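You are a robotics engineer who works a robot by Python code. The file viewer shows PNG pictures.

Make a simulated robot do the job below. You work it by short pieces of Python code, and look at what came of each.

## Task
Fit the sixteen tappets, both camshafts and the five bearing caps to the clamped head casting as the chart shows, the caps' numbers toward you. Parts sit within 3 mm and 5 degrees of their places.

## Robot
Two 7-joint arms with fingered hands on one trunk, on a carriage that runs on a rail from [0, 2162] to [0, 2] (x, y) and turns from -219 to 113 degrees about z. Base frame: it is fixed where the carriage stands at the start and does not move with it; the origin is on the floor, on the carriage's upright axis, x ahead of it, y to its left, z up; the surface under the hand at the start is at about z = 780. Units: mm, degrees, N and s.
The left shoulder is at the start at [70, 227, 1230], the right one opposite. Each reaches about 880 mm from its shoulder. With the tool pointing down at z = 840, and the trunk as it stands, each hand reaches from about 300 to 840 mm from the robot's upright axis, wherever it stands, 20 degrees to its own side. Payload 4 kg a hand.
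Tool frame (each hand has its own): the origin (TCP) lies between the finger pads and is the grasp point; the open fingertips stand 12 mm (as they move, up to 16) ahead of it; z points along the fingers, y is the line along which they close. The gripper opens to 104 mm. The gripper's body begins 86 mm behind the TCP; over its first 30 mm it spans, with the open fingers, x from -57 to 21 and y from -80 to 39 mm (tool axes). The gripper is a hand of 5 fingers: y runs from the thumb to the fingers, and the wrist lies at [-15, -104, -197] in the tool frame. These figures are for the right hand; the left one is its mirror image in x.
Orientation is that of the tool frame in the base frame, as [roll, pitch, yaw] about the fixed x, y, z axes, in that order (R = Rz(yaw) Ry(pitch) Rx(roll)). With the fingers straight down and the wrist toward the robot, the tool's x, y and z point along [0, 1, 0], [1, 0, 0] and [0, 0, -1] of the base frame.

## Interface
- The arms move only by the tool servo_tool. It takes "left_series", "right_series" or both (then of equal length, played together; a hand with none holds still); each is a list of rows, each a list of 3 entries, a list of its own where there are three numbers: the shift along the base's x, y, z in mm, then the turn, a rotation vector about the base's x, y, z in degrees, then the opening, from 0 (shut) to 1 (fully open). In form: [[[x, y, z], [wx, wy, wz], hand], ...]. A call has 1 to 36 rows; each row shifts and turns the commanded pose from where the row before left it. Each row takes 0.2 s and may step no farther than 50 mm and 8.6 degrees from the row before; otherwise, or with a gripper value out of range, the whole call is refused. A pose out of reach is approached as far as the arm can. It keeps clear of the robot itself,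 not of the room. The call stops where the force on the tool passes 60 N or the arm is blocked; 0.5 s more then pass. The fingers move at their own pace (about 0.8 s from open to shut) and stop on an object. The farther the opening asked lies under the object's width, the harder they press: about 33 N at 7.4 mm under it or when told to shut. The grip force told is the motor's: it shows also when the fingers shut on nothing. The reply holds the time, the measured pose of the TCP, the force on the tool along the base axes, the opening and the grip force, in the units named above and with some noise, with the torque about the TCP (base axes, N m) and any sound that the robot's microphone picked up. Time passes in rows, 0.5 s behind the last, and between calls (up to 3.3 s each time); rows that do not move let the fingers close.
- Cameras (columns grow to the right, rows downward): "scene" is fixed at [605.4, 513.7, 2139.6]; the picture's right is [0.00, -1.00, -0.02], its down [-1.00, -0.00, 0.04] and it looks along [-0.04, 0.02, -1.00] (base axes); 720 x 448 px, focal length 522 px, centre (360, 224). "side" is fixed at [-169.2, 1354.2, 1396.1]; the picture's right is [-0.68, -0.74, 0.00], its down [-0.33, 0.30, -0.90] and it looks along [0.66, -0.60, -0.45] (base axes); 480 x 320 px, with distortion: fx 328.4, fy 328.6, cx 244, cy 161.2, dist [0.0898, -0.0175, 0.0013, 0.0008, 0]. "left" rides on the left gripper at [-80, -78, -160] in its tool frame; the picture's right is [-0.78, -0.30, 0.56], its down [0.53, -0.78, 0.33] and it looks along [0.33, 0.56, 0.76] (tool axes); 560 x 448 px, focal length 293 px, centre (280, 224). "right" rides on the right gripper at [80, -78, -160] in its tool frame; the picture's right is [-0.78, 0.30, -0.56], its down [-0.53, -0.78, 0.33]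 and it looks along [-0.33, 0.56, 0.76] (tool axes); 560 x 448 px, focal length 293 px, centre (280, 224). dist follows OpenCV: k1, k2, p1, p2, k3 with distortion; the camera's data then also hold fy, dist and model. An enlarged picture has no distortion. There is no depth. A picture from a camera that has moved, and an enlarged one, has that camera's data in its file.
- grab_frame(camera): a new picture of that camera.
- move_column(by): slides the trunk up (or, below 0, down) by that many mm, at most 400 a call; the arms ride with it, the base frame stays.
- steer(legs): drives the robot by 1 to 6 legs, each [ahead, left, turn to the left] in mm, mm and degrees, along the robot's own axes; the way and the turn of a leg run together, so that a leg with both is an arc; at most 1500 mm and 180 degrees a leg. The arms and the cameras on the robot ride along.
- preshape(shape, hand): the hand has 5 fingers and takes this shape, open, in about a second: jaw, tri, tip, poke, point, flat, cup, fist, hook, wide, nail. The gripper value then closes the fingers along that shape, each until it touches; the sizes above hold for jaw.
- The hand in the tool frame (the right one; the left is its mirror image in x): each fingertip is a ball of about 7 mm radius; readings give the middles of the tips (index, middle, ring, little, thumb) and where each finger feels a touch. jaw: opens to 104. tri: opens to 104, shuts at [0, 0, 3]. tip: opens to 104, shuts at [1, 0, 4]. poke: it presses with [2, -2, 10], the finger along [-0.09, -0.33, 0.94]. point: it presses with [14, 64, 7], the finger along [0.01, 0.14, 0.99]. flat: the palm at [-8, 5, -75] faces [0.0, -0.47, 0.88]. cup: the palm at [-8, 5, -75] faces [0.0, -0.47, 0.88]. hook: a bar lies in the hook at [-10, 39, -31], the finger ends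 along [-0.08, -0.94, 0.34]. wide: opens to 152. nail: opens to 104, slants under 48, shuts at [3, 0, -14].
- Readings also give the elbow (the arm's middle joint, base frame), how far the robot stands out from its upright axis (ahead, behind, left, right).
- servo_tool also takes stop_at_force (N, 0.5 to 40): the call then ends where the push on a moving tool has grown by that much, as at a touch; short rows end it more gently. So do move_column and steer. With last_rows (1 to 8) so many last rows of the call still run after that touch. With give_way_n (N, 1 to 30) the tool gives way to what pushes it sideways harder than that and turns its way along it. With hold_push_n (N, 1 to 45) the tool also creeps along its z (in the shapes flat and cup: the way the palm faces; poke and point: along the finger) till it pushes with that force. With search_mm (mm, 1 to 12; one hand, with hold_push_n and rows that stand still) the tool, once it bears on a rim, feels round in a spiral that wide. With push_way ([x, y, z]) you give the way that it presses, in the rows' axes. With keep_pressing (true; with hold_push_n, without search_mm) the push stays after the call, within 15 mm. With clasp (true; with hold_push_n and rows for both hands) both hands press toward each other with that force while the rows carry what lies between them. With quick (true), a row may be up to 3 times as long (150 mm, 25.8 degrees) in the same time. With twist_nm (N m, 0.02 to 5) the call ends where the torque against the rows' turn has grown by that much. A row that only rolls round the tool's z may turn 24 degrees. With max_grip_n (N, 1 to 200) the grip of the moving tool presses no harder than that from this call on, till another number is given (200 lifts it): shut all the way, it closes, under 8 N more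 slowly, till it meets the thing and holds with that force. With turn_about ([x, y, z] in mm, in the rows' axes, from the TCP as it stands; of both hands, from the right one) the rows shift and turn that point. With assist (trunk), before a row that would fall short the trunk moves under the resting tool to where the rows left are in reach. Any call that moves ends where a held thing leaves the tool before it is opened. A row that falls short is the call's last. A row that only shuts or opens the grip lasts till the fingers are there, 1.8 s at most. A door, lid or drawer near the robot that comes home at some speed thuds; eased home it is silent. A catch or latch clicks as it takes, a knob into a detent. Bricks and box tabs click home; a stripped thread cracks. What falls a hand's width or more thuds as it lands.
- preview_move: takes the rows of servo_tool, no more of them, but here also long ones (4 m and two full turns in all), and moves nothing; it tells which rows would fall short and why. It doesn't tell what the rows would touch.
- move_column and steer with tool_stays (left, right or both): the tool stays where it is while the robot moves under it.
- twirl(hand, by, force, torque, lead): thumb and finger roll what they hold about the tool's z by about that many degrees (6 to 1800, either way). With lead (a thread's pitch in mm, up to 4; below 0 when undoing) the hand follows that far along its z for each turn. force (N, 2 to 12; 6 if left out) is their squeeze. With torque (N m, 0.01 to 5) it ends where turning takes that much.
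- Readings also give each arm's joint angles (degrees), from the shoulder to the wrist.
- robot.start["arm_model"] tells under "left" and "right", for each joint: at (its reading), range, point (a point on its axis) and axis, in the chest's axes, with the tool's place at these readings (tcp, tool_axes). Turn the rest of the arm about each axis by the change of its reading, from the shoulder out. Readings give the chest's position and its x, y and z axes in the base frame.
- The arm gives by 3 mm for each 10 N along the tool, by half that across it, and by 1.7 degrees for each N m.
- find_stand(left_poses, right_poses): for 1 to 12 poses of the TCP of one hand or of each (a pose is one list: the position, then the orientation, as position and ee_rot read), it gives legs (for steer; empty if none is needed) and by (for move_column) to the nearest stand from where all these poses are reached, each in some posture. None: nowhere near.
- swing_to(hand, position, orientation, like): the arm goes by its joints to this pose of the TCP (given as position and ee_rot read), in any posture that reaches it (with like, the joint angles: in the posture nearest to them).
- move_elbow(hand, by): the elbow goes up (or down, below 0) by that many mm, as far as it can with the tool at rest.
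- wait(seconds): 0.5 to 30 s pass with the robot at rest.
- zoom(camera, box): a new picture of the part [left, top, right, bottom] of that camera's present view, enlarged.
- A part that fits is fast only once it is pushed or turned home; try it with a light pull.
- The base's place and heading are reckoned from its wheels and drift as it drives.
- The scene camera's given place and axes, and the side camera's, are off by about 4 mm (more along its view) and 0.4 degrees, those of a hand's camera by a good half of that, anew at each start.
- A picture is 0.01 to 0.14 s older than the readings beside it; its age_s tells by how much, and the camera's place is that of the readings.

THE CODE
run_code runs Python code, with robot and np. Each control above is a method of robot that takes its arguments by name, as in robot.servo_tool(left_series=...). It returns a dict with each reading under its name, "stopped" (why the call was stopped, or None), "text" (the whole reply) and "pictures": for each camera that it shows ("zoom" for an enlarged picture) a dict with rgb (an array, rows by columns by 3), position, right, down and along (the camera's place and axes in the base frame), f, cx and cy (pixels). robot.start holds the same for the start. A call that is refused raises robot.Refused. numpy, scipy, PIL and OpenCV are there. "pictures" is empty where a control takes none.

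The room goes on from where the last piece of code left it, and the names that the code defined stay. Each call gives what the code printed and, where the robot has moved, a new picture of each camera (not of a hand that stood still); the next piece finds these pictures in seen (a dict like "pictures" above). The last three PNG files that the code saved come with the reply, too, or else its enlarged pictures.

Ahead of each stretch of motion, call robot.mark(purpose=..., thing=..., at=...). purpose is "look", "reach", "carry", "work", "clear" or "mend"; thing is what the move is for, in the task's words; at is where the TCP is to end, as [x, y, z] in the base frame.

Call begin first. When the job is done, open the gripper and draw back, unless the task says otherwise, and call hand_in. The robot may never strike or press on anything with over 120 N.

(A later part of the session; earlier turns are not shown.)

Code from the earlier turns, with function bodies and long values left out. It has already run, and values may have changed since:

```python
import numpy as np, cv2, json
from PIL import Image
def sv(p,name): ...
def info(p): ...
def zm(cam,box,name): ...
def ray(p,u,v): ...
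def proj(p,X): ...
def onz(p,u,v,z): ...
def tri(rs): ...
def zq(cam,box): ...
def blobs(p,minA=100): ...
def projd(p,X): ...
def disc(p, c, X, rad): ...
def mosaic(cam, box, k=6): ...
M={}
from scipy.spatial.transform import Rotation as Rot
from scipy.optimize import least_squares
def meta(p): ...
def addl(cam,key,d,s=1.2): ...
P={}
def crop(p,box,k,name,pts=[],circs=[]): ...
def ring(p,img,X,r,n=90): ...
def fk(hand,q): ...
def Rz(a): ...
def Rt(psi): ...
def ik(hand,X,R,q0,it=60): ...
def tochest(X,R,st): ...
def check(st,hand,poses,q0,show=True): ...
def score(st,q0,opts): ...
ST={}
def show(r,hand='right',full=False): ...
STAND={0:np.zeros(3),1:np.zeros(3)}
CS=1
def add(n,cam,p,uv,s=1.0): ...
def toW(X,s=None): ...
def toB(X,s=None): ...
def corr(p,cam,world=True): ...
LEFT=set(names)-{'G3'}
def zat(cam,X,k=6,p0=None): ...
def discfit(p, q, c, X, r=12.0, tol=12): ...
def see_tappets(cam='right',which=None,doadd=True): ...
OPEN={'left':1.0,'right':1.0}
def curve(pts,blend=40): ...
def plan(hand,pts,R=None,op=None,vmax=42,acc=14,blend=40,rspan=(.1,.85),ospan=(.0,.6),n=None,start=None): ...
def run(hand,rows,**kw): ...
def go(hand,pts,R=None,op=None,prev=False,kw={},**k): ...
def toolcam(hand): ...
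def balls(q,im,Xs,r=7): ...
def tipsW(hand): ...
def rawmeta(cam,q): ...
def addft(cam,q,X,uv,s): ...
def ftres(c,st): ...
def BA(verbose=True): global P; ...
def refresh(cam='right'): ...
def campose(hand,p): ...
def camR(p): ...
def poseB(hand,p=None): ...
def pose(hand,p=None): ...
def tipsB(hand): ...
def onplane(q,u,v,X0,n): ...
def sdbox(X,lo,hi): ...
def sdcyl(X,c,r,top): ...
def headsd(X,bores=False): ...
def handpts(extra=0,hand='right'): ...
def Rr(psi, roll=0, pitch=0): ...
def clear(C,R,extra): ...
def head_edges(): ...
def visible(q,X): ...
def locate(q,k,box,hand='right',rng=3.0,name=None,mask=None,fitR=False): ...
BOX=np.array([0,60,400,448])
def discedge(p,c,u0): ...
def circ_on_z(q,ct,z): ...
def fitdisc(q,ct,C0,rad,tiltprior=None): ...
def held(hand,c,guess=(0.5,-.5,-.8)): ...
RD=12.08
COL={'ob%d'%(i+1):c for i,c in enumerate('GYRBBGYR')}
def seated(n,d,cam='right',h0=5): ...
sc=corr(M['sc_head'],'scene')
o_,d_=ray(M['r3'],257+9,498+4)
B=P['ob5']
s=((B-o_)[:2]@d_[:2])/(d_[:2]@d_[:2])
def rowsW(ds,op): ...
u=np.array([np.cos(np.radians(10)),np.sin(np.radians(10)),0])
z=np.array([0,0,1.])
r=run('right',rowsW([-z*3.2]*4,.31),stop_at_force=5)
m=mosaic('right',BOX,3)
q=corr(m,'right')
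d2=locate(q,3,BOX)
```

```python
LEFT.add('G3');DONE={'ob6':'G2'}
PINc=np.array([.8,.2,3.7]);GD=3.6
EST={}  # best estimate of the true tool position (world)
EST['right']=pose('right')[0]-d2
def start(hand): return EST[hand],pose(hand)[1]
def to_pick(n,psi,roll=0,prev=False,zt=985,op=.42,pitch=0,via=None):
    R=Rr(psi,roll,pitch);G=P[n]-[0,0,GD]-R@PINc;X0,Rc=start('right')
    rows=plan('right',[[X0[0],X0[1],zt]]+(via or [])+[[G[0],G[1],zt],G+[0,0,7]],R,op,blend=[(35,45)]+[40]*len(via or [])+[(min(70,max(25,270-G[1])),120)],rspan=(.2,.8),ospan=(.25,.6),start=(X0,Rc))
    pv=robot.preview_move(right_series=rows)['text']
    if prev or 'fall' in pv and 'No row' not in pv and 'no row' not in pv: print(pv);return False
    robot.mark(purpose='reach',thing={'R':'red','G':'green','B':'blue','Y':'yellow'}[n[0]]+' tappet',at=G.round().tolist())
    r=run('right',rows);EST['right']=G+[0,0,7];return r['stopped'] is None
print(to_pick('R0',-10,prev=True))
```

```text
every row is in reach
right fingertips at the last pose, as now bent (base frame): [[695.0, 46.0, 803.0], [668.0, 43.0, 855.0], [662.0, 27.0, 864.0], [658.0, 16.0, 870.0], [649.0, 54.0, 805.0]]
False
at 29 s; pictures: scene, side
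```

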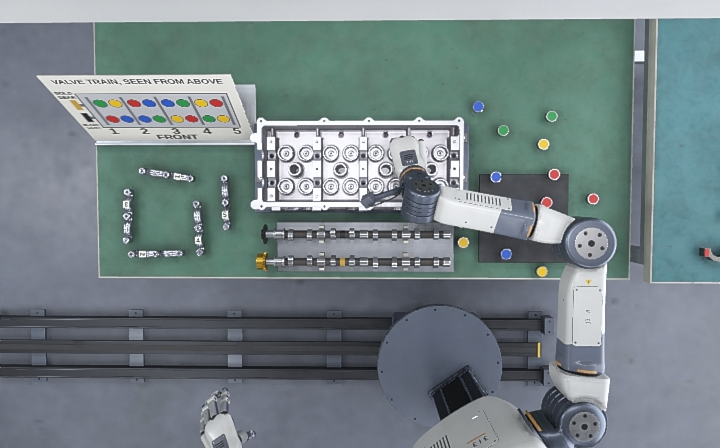

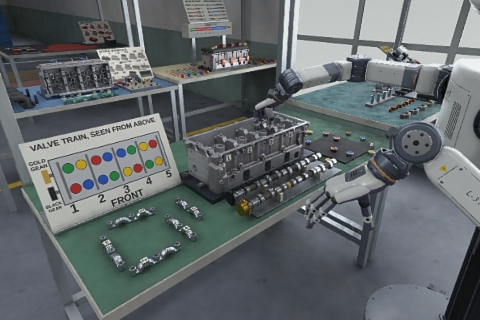

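```python
def pathclear(hand,rows,st,tap=False,extra=3):
    X,R=st[0].copy(),st[1].copy();out=[];S=handpts(extra,hand)
    if tap: S=np.vstack([S]+[[[12*np.cos(a),12*np.sin(a),13,3]] for a in np.arange(0,6.28,.8)])
    A=Rz(STAND[CS][2])
    for row in rows:
        c=1e9
        for k in range(4):
            X=X+A@np.array(row[0])/4;R=Rot.from_rotvec(A@np.array(row[1])/4,degrees=True).as_matrix()@R
            Y=X+S[:,:3]@R.T;D=headsd(Y);c=min(c,min((v-S[:,3]).min() for v in D.values()))
        out.append(int(round(c)))
    return out
CN={'R':'red','G':'green','B':'blue','Y':'yellow'}
def checked(hand,rows,st,tap=False,minc=1):
    pv=robot.preview_move(**{hand+'_series':rows})['text'];c=pathclear(hand,rows,st,tap);print('rows',len(rows),'clear',c)
    if 'every row is in reach' not in pv: print(pv);return False
    return min(c)>=minc
def to_pick(n,psi,roll=0,prev=False,zt=985,op=.42,pitch=0,via=None,bl=None,rspan=(.2,.8)):
    R=Rr(psi,roll,pitch);G=P[n]-[0,0,GD]-R@PINc;X0,Rc=start('right')
    rows=plan('right',[[X0[0],X0[1],zt]]+(via or [])+[[G[0],G[1],zt],G+[0,0,7]],R,op,blend=[(35,45)]+[40]*len(via or [])+[(bl or min(90,max(25,240-G[1])),120)],rspan=rspan,ospan=(.25,.6),start=(X0,Rc))
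    if not checked('right',rows,(X0,Rc)) or prev: return False
    robot.mark(purpose='reach',thing=CN[n[0]]+' tappet',at=G.round().tolist())
    r=run('right',rows);EST['right']=G+[0,0,7];return r['stopped'] is None
def see_at(n):
    p=zat('right',P[n],4.5);q=corr(p,'right');Xt,R=pose('right',p);ct=discedge(p,n[0],proj(q,P[n]))
    x,rms=fitdisc(q,ct,P[n],RD);print(n,'seen - known',(x[:3]-P[n]).round(1),'tilt',np.degrees(x[3:]).round(1),'rms',rms.round(3),'in tool',(R.T@(x[:3]-Xt)).round(1));return x,rms,Xt,R,p
if to_pick('R0',-5):
    x,rms,Xt,R,p=see_at('R0');sv(p,'a.png')
    sc=corr(mosaic('scene',[380,135,420,175]),'scene');sv(sc,'b.png')
```

```text
rows 17 clear [3, 5, 22, 40, 44, 33, 34, 54, 89, 128, 167, 202, 194, 173, 157, 150, 148]
right t 33.3 stop None pos [671.0, 50.4, 807.1] rot [-179.7, 0.2, 85.2] F [0.1, 0.1, 0.0] w 42.1 g 0.0 q [78.6, 96.7, -101.9, 110.9, -136.0, 52.0, -104.6] elb [362.3, -167.9, 1129.0]
R0 seen - known [-0.4  0.2  0.3] tilt [-0.  -0.1] rms 0.02 in tool [-0.6  2.2  4.3]
at 33 s; pictures: scene, right, side, a.png, b.png
```

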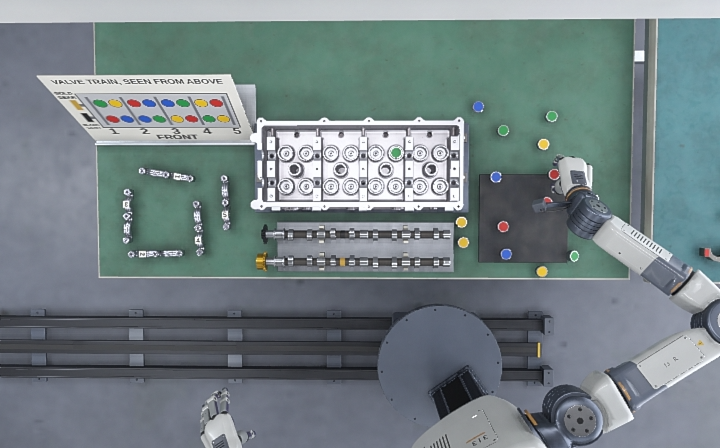

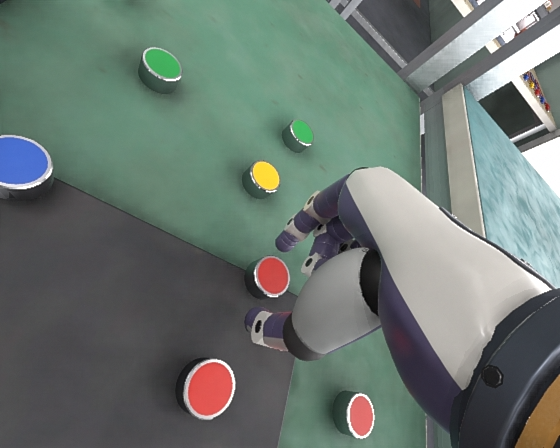

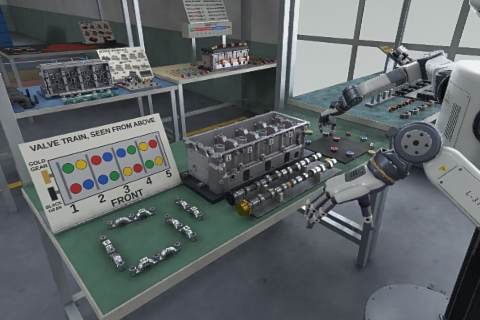

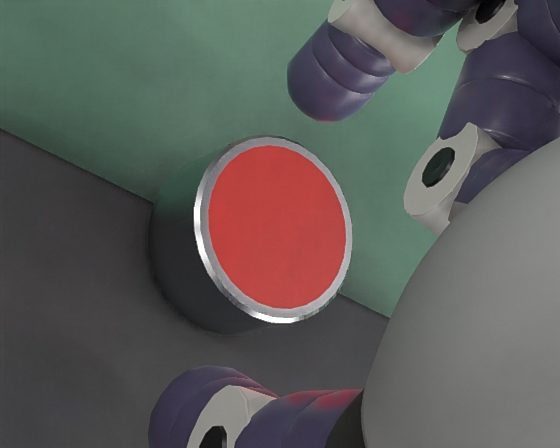

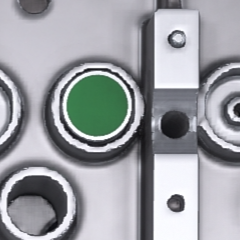

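```python
HELD={}
def pick(n,bias=(0,0,0),gd=None):
    x,rms,Xt,R,p=see_at(n)
    if rms>.15: print('poor fit');sv(p,'a.png');return False
    G=x[:3]-[0,0,gd or GD]-R@PINc+np.array(bias);D_=G-Xt
    rows=rowsW([D_*[.7,.7,.5]],OPEN['right'])+rowsW([D_*[.3,.3,.5]],.38)+rowsW([[0,0,0]],.1)
    r=run('right',rows,max_grip_n=10)
    h=held('right',n[0],guess=R.T@(x[:3]-G));EST['right']=P[n]+(G-x[:3]);LEFT.discard(n);HELD['n']=n
    if h is None: return False
    HELD['t']=h[0];EST['right']=P[n]-R@h[0]
    return 21<r['right_grip_width']<28 and r['right_grasp_force']>6
def to_bore(b,psi,roll=0,prev=False,zt=985,hov=21,via=None,bl=None,rspan=(.2,.8),pitch=0):
    R=Rr(psi,roll,pitch);X0,Rc=start('right');G=P[b]+[0,0,hov]-R@HELD['t']
    rows=plan('right',[[X0[0],X0[1],zt]]+(via or [])+[[G[0],G[1],zt],G],R,None,blend=[(120,bl or min(90,max(25,240-X0[1])))]+[40]*len(via or [])+[(45,38)],rspan=rspan,start=(X0,Rc))
    if not checked('right',rows,(X0,Rc),True,2) or prev: return False
    robot.mark(purpose='carry',thing=CN[COL[b]]+' tappet',at=(G-[0,0,8]).round().tolist())
    r=run('right',rows);return r['stopped'] is None and 21<r['right_grip_width']<28
def where(b,name=None):
    m=mosaic('right',BOX,3);q=corr(m,'right');d=locate(q,3,BOX,rng=4,name=name);X1,R1=pose('right');EST['right']=X1-d;HELD['d']=d
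    h=held('right',COL[b],guess=HELD['t'])
    if h is None: return None
    HELD['t']=h[0];HELD['tilt']=h[1];e=X1+R1@h[0]-P[b]-d;eb=e-15*np.r_[h[1],1];print('top - bore',e.round(2),'bottom',eb.round(2));return eb
if pick('R0',bias=(-.8,0,0)) and to_bore('ob8',10): e=where('ob8','a.png')
```

```text
R0 seen - known [-0.4  0.2  0.3] tilt [-0.  -0.1] rms 0.02 in tool [-0.6  2.2  4.3]
right t 35.0 stop None pos [672.2, 48.0, 803.7] rot [-179.7, 0.2, 85.1] F [-0.3, -0.4, 0.1] w 25.2 g 10.0 q [78.1, 96.5, -102.3, 110.2, -136.4, 51.1, -104.4] elb [365.2, -170.3, 1130.3]
  ! right_touch: [[0.6, 12.4, 3.8], -, -, -, [0.3, -14.2, 1.4]]
held: tool [ 2.51  0.16 -0.26] world tilt deg [1.1 0.3] rms 0.024
rows 15 clear [148, 151, 159, 176, 196, 197, 161, 122, 84, 50, 29, 25, 10, 2, 2]
right t 38.6 stop None pos [719.4, 349.2, 926.9] rot [179.7, -0.1, 100.1] F [-0.1, -0.2, -0.3] w 23.8 g 9.4 q [85.3, 56.4, -84.5, 95.3, -126.4, 75.9, -112.5] elb [508.4, 15.1, 1111.2]
  ! right_touch: [[-0.3, 13.3, 3.6], -, -, -, [0.3, -13.7, 3.4]]
head offset [-0.71  0.94  0.88] score 0.806 median 0.373 n 864
held: tool [ 2.13  0.11 -0.1 ] world tilt deg [-0.3  0.8] rms 0.024
top - bore [-0.35  0.36 21.82] bottom [-0.27  0.16  6.82]
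at 39 s; pictures: scene, right, side, a.png
```

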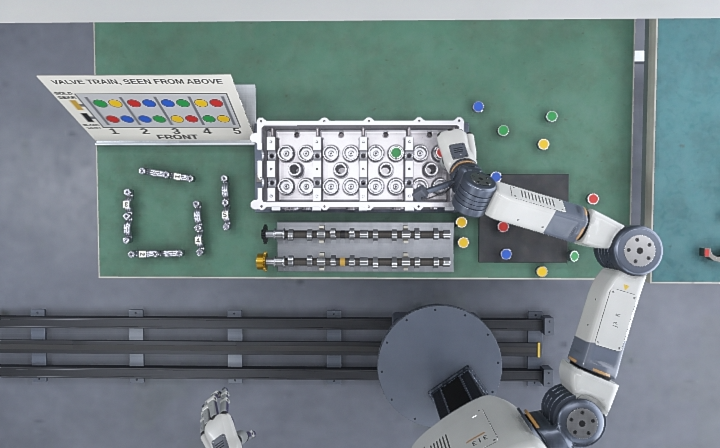

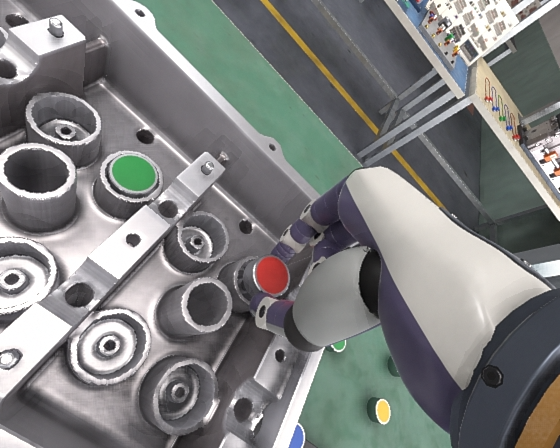

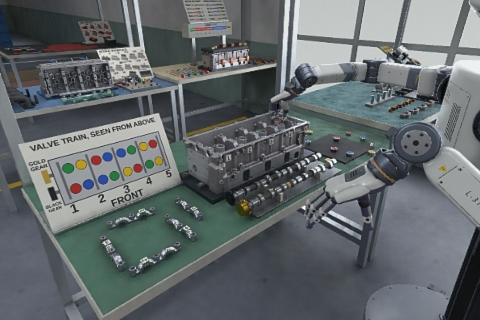

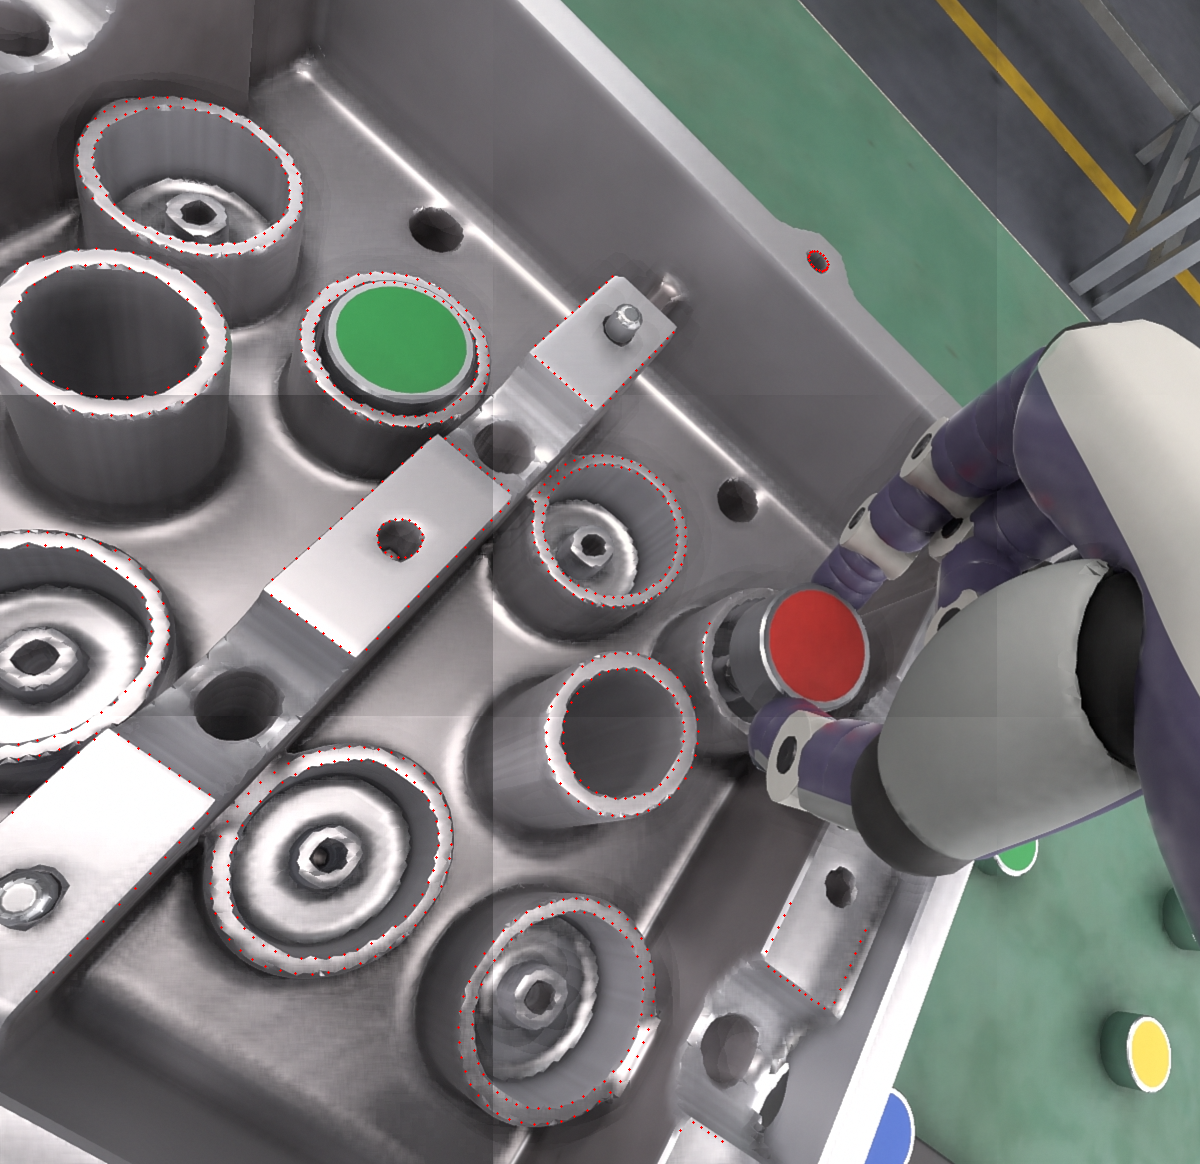

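```python
seated('ob6',HELD['d'],h0=3)
def insert(b,e,depth=2.2):
    dz=e[2]+depth
    r=run('right',rowsW([[-e[0]*.7,-e[1]*.7,-dz*.3],[-e[0]*.3,-e[1]*.3,-dz*.3],[0,0,-dz*.25],[0,0,-dz*.15]],.1),stop_at_force=3)
    return where(b)
def release(b,op=.31):
    robot.mark(purpose='clear',thing=CN[COL[b]]+' tappet',at=EST['right'].round().tolist())
    r=run('right',rowsW([[0,0,0]],op))
    m=mosaic('right',BOX,3);q=corr(m,'right');d=locate(q,3,BOX,rng=4);EST['right']=pose('right')[0]-d;HELD['d']=d
    x=seated(b,d,h0=4);sv(mosaic('right',[205,215,325,345],4),'a.png')
    ok=x is not None and x[2]-P[b][2]-d[2]<4.6 and np.hypot(*np.degrees(x[3:]))<3.5
    if ok: DONE[b]=HELD['n']
    return ok
e=insert('ob8',e)
if e[2]<-1.2: print(release('ob8'))
```

```text
ob6 top - rim [0.4 0.1 3.5] tilt [0.1 0.1] rms 0.021
right t 39.8 stop None pos [719.3, 349.0, 917.3] rot [179.8, -0.1, 100.1] F [-0.5, 0.7, -1.0] w 23.9 g 10.1 q [84.5, 56.4, -84.8, 95.1, -126.9, 75.0, -112.2] elb [509.7, 15.9, 1111.9]
  ! right_touch: [[-0.5, 12.6, 3.3], -, -, -, [-0.5, -14.3, 3.0]]
head offset [-0.51  0.6  -0.64] score 0.796 median 0.364 n 826
held: tool [ 1.7   0.16 -0.22] world tilt deg [ 0.3 -0.6] rms 0.025
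top - bore [ 0.58 -0.48 13.69] bottom [ 0.52 -0.33 -1.31]
right t 41.2 stop None pos [719.4, 348.9, 917.4] rot [179.7, -0.1, 100.1] F [0.5, -0.2, -0.2] w 33.6 g 0.0 q [84.5, 56.4, -84.8, 95.2, -127.0, 75.0, -112.2] elb [507.9, 17.4, 1110.3]
head offset [-0.5   0.59 -0.58] score 0.795 median 0.364 n 826
ob8 top - rim [-0.9  0.1  3.3] tilt [-107.2   74.5] rms 0.023
False
at 41 s; pictures: scene, right, side, a.png
```

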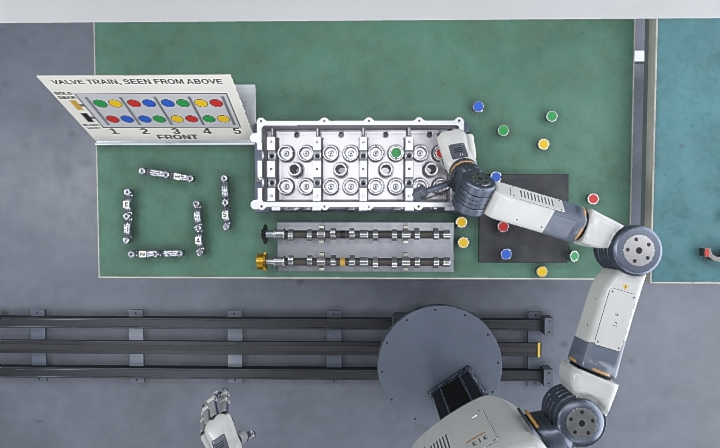

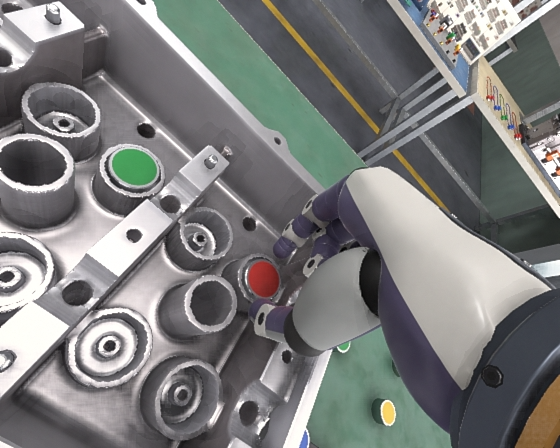

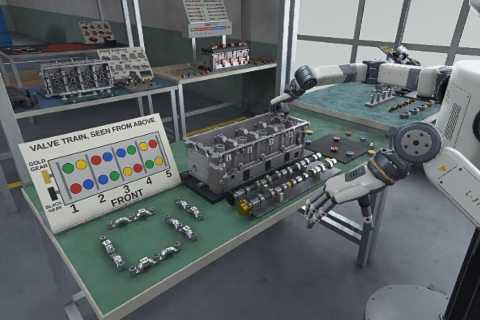

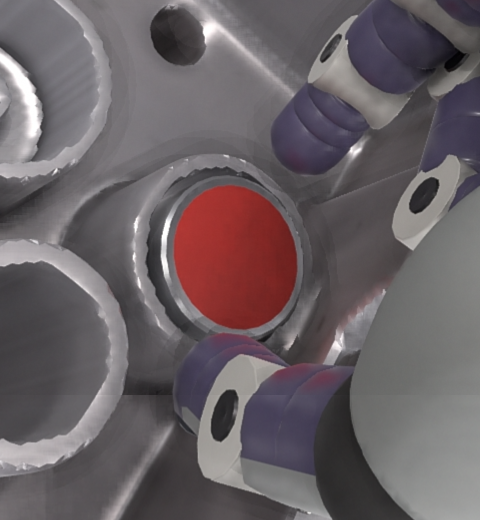

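```python
def fitdisc(q,ct,C0,rad):
    D=np.array([ray(q,*u)[1] for u in ct]);o=q['position'];dm=D.mean(0);C0=o+dm*(C0[2]-o[2])/dm[2]
    def f(x):
        C=x[:3];N=np.array([x[3],x[4],1.]);N/=np.linalg.norm(N);Y=o+D*(((C-o)@N)/(D@N))[:,None];return np.linalg.norm(Y-C,axis=1)-rad
    bd=([-np.inf]*3+[-.6,-.6],[np.inf]*3+[.6,.6])
    s=least_squares(f,np.r_[C0,0,0],bounds=bd,x_scale=[1,1,1,.05,.05],loss='soft_l1',f_scale=.3)
    s=least_squares(f,s.x,bounds=bd,x_scale=[1,1,1,.05,.05],loss='cauchy',f_scale=.1);return s.x,np.sqrt(np.median(s.fun**2))*1.48
seated('ob8',HELD['d'],h0=3);DONE['ob8']='R0'
def cycle(n,b,pp,pb,roll=0,kp={},kb={},bias=(0,0,0),depth=2.6):
    if not to_pick(n,pp,roll,**kp): return print('stop at reach')
    if not pick(n,bias): return print('stop at pick')
    if not to_bore(b,pb,roll,**kb): return print('stop at carry')
    return finish(b,depth)
def finish(b,depth=2.6):
    e=where(b)
    if e is None or np.hypot(*e[:2])>3.5 or np.hypot(*np.degrees(HELD['tilt']))>3.5: return print('stop at hover')
    e=insert(b,e,depth)
    if e[2]>-1.1: return print('not in')
    ok=release(b);print('seated',ok);return ok
cycle('Y0','ob7',-10,-10)
```

```text
ob8 top - rim [-0.4 -0.2  3.7] tilt [ 0.1 -0. ] rms 0.026
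rows 14 clear [2, 5, 20, 30, 39, 69, 108, 147, 180, 169, 143, 125, 117, 115]
right t 44.4 stop None pos [749.0, 75.5, 799.9] rot [-179.6, -0.2, 80.1] F [-0.3, -0.2, 0.0] w 44.0 g 0.0 q [68.5, 83.8, -88.6, 94.1, -131.4, 53.9, -105.8] elb [421.1, -125.5, 1107.7]
Y0 seen - known [0.8 0.4 1.1] tilt [-0.1 -0.1] rms 0.024 in tool [-0.4  1.   5.9]
right t 46.3 stop None pos [750.1, 74.1, 794.5] rot [-179.6, -0.2, 80.1] F [-0.3, -0.1, -0.7] w 25.3 g 9.6 q [67.9, 83.4, -88.9, 93.3, -131.7, 53.0, -105.5] elb [425.5, -120.6, 1106.0]
  ! right_touch: [[0.3, 13.5, 4.5], -, -, -, [-0.5, -15.4, 3.1]]
held: tool [ 1.74 -0.68 -1.7 ] world tilt deg [-0.3  0. ] rms 0.025
rows 16 clear [116, 119, 127, 145, 168, 181, 147, 110, 73, 40, 29, 29, 36, 11, 6, 6]
right t 50.0 stop None pos [719.9, 399.3, 925.2] rot [180.0, -0.3, 80.0] F [-0.5, 0.1, -0.5] w 21.4 g 9.7 q [81.8, 42.5, -78.8, 85.7, -133.4, 92.3, -95.2] elb [522.9, 91.8, 1098.4]
  ! right_touch: [[-0.2, 14.6, 3.8], -, -, -, [1.1, -12.6, 3.1]]
head offset [ 0.    1.02 -0.12] score 0.81 median 0.384 n 751
held: tool [ 1.83  0.97 -1.02] world tilt deg [-0.   0.6] rms 0.026
top - bore [ 1.78  0.79 21.97] bottom [1.79 0.65 6.97]
right t 51.4 stop None pos [717.9, 398.6, 916.3] rot [180.0, -0.3, 80.1] F [0.5, 0.8, 0.6] w 22.5 g 9.8 q [81.0, 42.7, -79.1, 86.2, -133.9, 91.7, -94.5] elb [525.5, 91.4, 1089.3]
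  ! right_touch: [[-0.5, 15.0, 5.1], -, -, -, [0.4, -13.4, 2.2]]
head offset [ 0.31  0.32 -0.49] score 0.799 median 0.377 n 720
held: tool [ 1.8   0.84 -1.14] world tilt deg [0.1 0.4] rms 0.027
top - bore [-0.27  0.34 13.88] bottom [-0.31  0.23 -1.12]
right t 52.7 stop None pos [717.6, 397.6, 916.3] rot [180.0, -0.3, 80.1] F [-0.1, 0.3, 0.4] w 32.9 g 0.0 q [81.0, 42.7, -79.1, 86.1, -133.9, 91.7, -94.5] elb [525.5, 91.4, 1089.3]
head offset [-1.39 -0.38 -0.13] score 0.789 median 0.371 n 721
ob7 top - rim [-0.1  0.5  3.8] tilt [-0.1 -0.2] rms 0.024
seated True
at 53 s; pictures: scene, right, side, a.png
```

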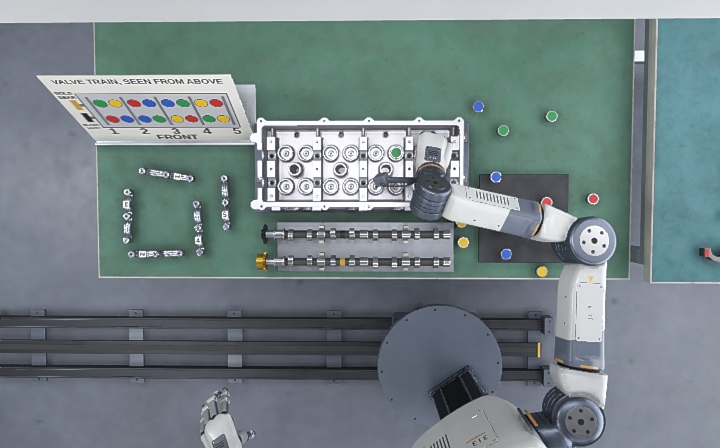

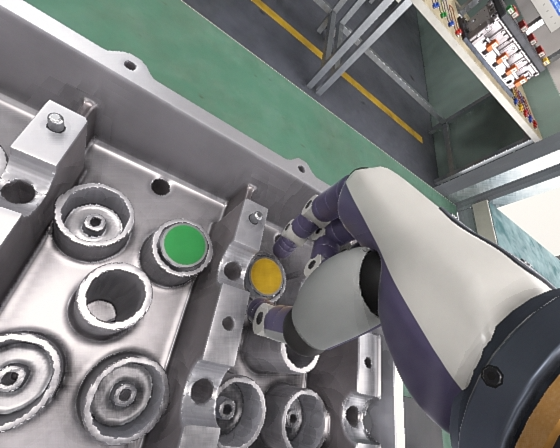

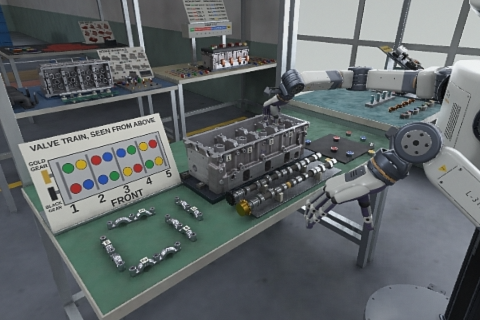

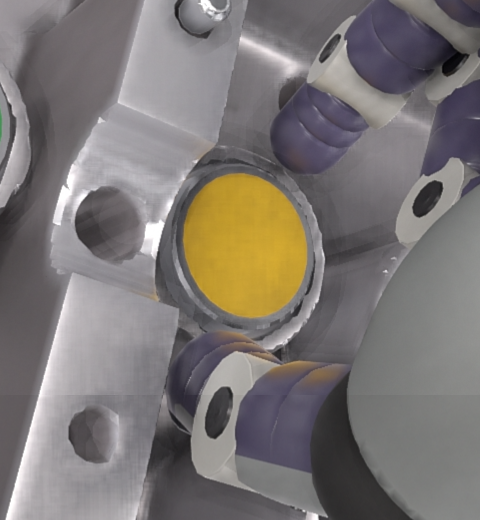

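```python
GD=3.0
cycle('B1','ob4',10,10,bias=(-.5,0,0))
```

```text
rows 13 clear [6, 8, 23, 42, 33, 33, 53, 78, 88, 85, 58, 41, 36]
right t 55.8 stop None pos [666.5, 195.9, 808.2] rot [179.9, 0.4, 100.1] F [-0.1, 0.4, 0.1] w 43.8 g 0.1 q [63.4, 80.6, -82.8, 112.2, -138.4, 58.5, -106.9] elb [433.4, -113.6, 1096.3]
B1 seen - known [-0.2  1.4  0.8] tilt [ 0.  -0.1] rms 0.027 in tool [1.5 0.2 5.8]
right t 57.7 stop None pos [667.3, 196.6, 805.1] rot [179.9, 0.4, 100.1] F [-0.3, -0.3, -0.5] w 18.5 g 10.0 q [63.0, 80.2, -83.0, 111.9, -139.0, 58.2, -106.4] elb [433.1, -108.9, 1095.7]
  ! right_touch: [[0.7, 12.2, 5.3], -, -, -, [1.2, -14.9, 2.6]]
held: tool [ 0.49 -1.1   1.45] world tilt deg [-0.3  0. ] rms 0.029
stop at pick
at 58 s; pictures: scene, right, side, 540_zoom.png, 542_zoom.png
```

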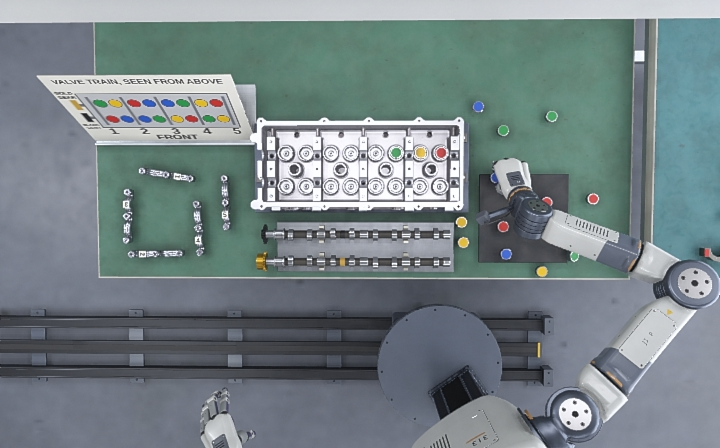

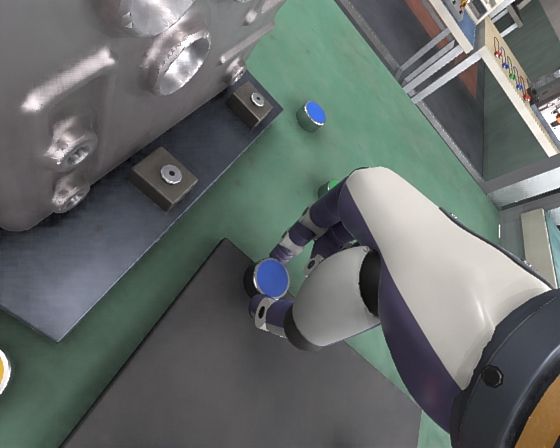

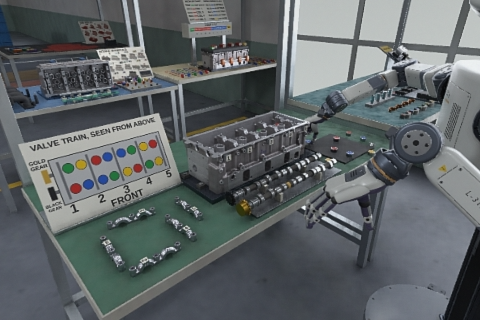

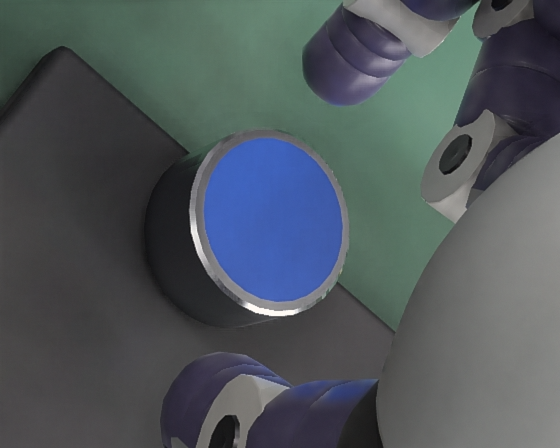

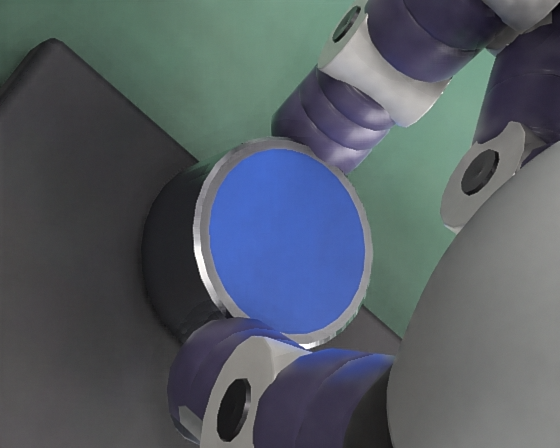

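```python
print(ST['right_fingertips'],ST['right_touch'],HELD)
m=mosaic('right',[215,215,325,345],6);q=corr(m,'right');Image.fromarray(balls(q,m['rgb'].copy(),tipsW('right'))).save('a.png')
```

```text
[[0.7, 16.7, 4.5], [-7.7, -4.5, -52.6], [-25.7, -7.2, -59.6], [-36.6, -8.2, -65.4], [-0.8, -21.7, 2.9]] [[0.7, 12.2, 5.3], None, None, None, [1.2, -14.9, 2.6]] {'n': 'B1', 't': array([ 0.49465637, -1.09966106,  1.45032588]), 'd': array([-1.39091093, -0.38190672, -0.12925642]), 'tilt': array([0.00226366, 0.00723844])}
at 58 s; pictures: a.png
```

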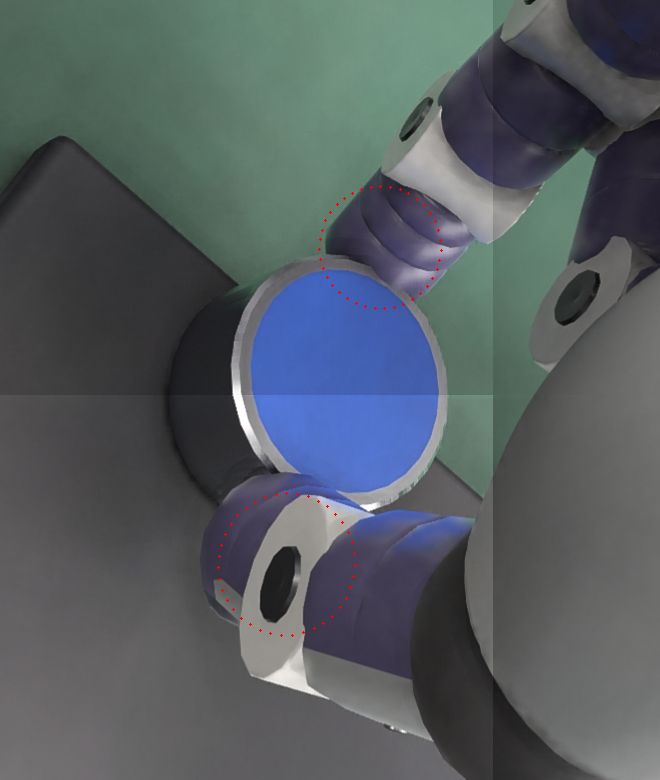

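```python
def gripok():
    t=ST.get('right_touch')
    return bool(t) and t[0] is not None and t[4] is not None and 23<t[0][1]-t[4][1]<32 and ST['right_grasp_force']>6
def pick(n,bias=(0,0,0),gd=None):
    x,rms,Xt,R,p=see_at(n)
    if rms>.15: print('poor fit');sv(p,'a.png');return False
    G=x[:3]-[0,0,gd or GD]-R@PINc+np.array(bias);D_=G-Xt
    rows=rowsW([D_*[.7,.7,.5]],OPEN['right'])+rowsW([D_*[.3,.3,.5]],.38)+rowsW([[0,0,0]],.1)
    r=run('right',rows,max_grip_n=10)
    h=held('right',n[0],guess=R.T@(x[:3]-G));EST['right']=P[n]+(G-x[:3]);LEFT.discard(n);HELD['n']=n
    if h is None: return False
    HELD['t']=h[0];EST['right']=P[n]-R@h[0];dep=(R@(h[0]-PINc))[2];print('grip depth',dep.round(1))
    return gripok() and dep>1.5
def to_bore(b,psi,roll=0,prev=False,zt=985,hov=21,via=None,bl=None,rspan=(.2,.8),pitch=0):
    R=Rr(psi,roll,pitch);X0,Rc=start('right');G=P[b]+[0,0,hov]-R@HELD['t']
    rows=plan('right',[[X0[0],X0[1],zt]]+(via or [])+[[G[0],G[1],zt],G],R,None,blend=[(120,bl or min(90,max(25,240-X0[1])))]+[40]*len(via or [])+[(45,38)],rspan=rspan,start=(X0,Rc))
    if not checked('right',rows,(X0,Rc),True,2) or prev: return False
    robot.mark(purpose='carry',thing=CN[COL[b]]+' tappet',at=(G-[0,0,8]).round().tolist())
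    r=run('right',rows);return r['stopped'] is None and gripok()
GD=3.4
if to_bore('ob4',10): finish('ob4',3.0)
```

```text
rows 17 clear [31, 40, 61, 84, 83, 67, 38, 29, 29, 40, 41, 41, 42, 33, 13, 6, 6]
right t 61.5 stop None pos [718.5, 562.5, 927.7] rot [-179.8, 0.0, 100.2] F [-0.3, 0.1, 0.2] w 18.6 g 10.1 q [85.2, 19.7, -80.7, 58.8, -131.2, 77.7, -114.3] elb [506.4, 231.8, 1103.3]
  ! right_touch: [[-0.4, 12.6, 5.9], -, -, -, [1.3, -14.8, 2.7]]
head offset [-1.88  1.65 -0.01] score 0.871 median 0.368 n 1018
held: tool [ 0.09 -0.77  1.54] world tilt deg [ 0.3 -0. ] rms 0.027
top - bore [-1.43 -1.76 21.97] bottom [-1.5  -1.75  6.97]
right t 62.6 stop None pos [720.0, 563.6, 918.5] rot [-179.8, -0.1, 100.1] F [-0.4, 0.0, 0.4] w 18.5 g 10.1 q [84.4, 19.3, -81.0, 58.0, -131.5, 76.7, -114.0] elb [506.6, 229.3, 1097.8]
  ! right_touch: [[0.2, 13.7, 4.8], -, -, -, [-0.2, -15.0, 2.6]]
head offset [-0.8   1.7  -0.04] score 0.851 median 0.369 n 971
held: tool [ 0.11 -0.64  1.51] world tilt deg [ 0.4 -0.5] rms 0.029
top - bore [-0.19 -0.24 11.95] bottom [-0.31 -0.1  -3.05]
right t 64.0 stop None pos [719.9, 564.9, 918.3] rot [-179.8, -0.1, 100.1] F [0.5, -0.7, 0.7] w 33.4 g 0.2 q [84.4, 19.2, -81.1, 57.9, -131.5, 76.6, -114.1] elb [506.6, 229.3, 1097.8]
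head offset [-0.12  0.5   0.05] score 0.85 median 0.377 n 965
ob4 top - rim [-0.1  0.1  3.9] tilt [-0.1 -0.4] rms 0.025
seated True
at 64 s; pictures: scene, right, side, a.png
```

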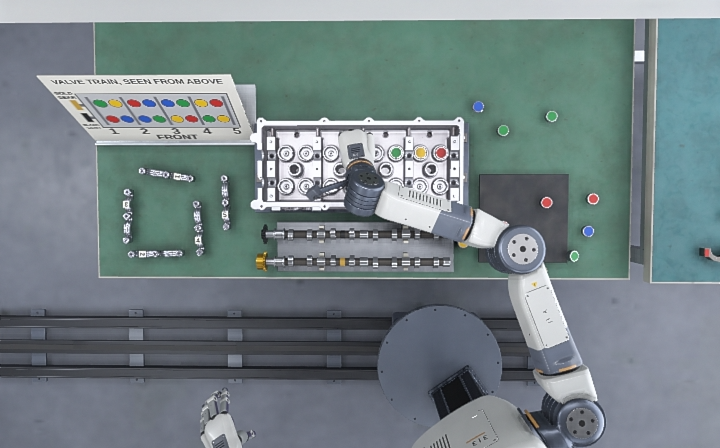

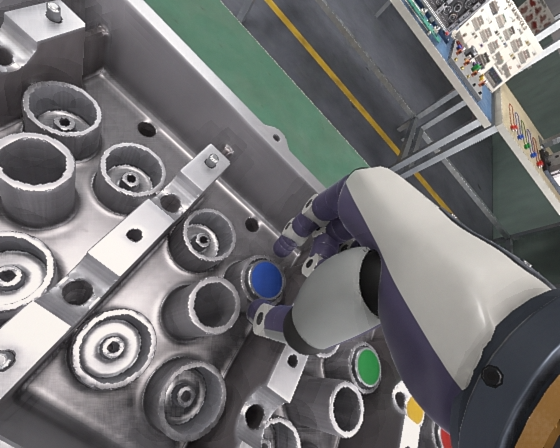

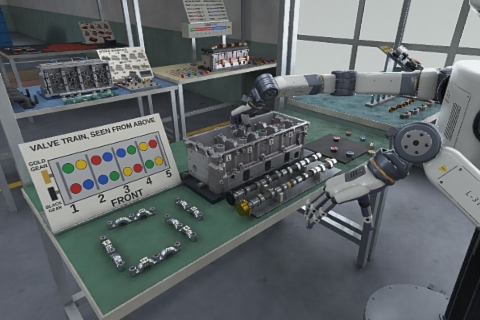

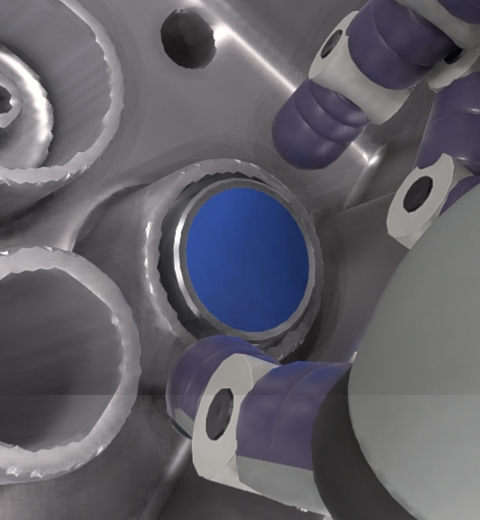

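```python
for psi in(20,25,30): to_pick('B0',psi,prev=True)
```

```text
rows 17 clear [6, 9, 19, 36, 34, 34, 34, 33, 33, 33, 42, 59, 63, 61, 39, 18, 11]
rows 17 clear [6, 9, 19, 36, 34, 34, 34, 33, 33, 33, 42, 61, 65, 64, 42, 22, 16]
rows 17 clear [6, 9, 19, 36, 34, 34, 34, 33, 33, 33, 43, 63, 67, 66, 46, 28, 22]
at 64 s; pictures: scene, side
```

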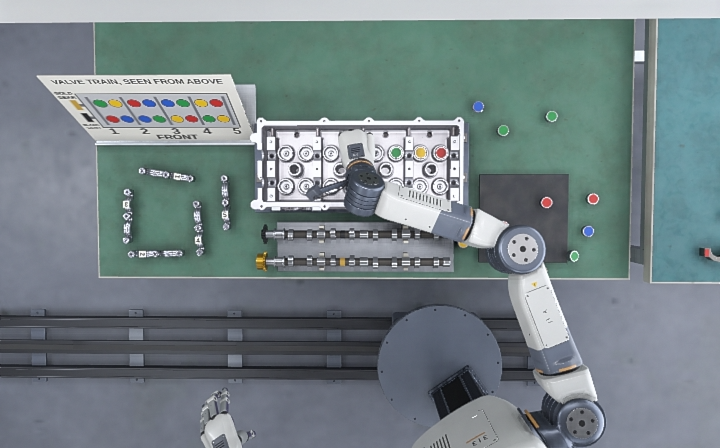

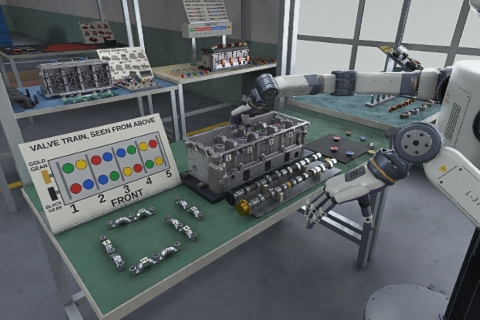

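```python
cycle('B0','ob5',28,-10)
```

```text
rows 17 clear [6, 9, 19, 36, 34, 34, 34, 33, 33, 33, 43, 62, 66, 65, 44, 26, 19]
right t 67.8 stop None pos [847.1, 243.6, 801.1] rot [-179.8, -0.1, 118.5] F [-1.0, -0.2, -0.6] w 42.5 g 0.0 q [67.5, 56.1, -74.8, 58.9, -105.8, 44.2, -168.1] elb [497.8, 9.3, 1054.9]
B0 seen - known [0.1 2.  1.1] tilt [-0.  -0.2] rms 0.026 in tool [ 0.3 -1.2  6.3]
right t 69.7 stop None pos [845.3, 242.7, 796.8] rot [-179.8, -0.1, 118.5] F [0.6, 0.0, -0.2] w 24.5 g 9.3 q [66.9, 56.2, -74.9, 58.7, -105.7, 43.5, -168.3] elb [497.4, 5.0, 1055.8]
  ! right_touch: [[0.5, 14.1, 3.1], -, -, -, [1.2, -14.0, 3.0]]
held: tool [2.24 0.24 0.25] world tilt deg [-0.   0.2] rms 0.028
grip depth 3.5
rows 15 clear [17, 27, 50, 65, 62, 54, 31, 29, 29, 29, 30, 36, 16, 8, 7]
right t 73.1 stop None pos [716.1, 503.7, 928.8] rot [-179.7, -0.1, 80.1] F [0.3, 0.4, -0.8] w 24.6 g 10.3 q [84.9, 24.6, -81.2, 66.4, -133.6, 91.0, -95.6] elb [514.9, 201.7, 1103.9]
  ! right_touch: [[1.1, 14.3, 2.9], -, -, -, [0.4, -14.1, 3.2]]
head offset [-0.02  1.32 -0.68] score 0.857 median 0.397 n 842
held: tool [2.42 0.37 0.37] world tilt deg [0.3 0.4] rms 0.025
top - bore [-1.55  1.23 23.66] bottom [-1.63  1.13  8.66]
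right t 74.3 stop None pos [718.2, 502.3, 916.3] rot [-179.7, -0.1, 80.1] F [-0.7, 0.3, 0.6] w 24.6 g 10.1 q [84.0, 24.7, -81.6, 66.1, -133.9, 89.9, -95.3] elb [516.6, 200.0, 1098.5]
  ! right_touch: [[1.2, 13.8, 4.3], -, -, -, [1.0, -14.2, 2.6]]
head offset [-0.65  0.24  0.45] score 0.823 median 0.383 n 741
held: tool [2.39 0.33 0.51] world tilt deg [0.3 0.2] rms 0.027
top - bore [ 0.48 -0.21 11.63] bottom [ 0.41 -0.26 -3.37]
right t 75.2 stop None pos [717.9, 502.2, 915.1] rot [-179.7, -0.1, 80.1] F [0.3, 0.0, 0.7] w 30.1 g 0.1 q [83.9, 24.7, -81.6, 66.1, -134.0, 89.8, -95.2] elb [516.6, 200.0, 1098.5]
head offset [-0.91  0.34  0.68] score 0.823 median 0.381 n 741
ob5 top - rim [-0.1  0.5  4. ] tilt [-0.2 -0.2] rms 0.027
seated True
at 75 s; pictures: scene, right, side, a.png
```

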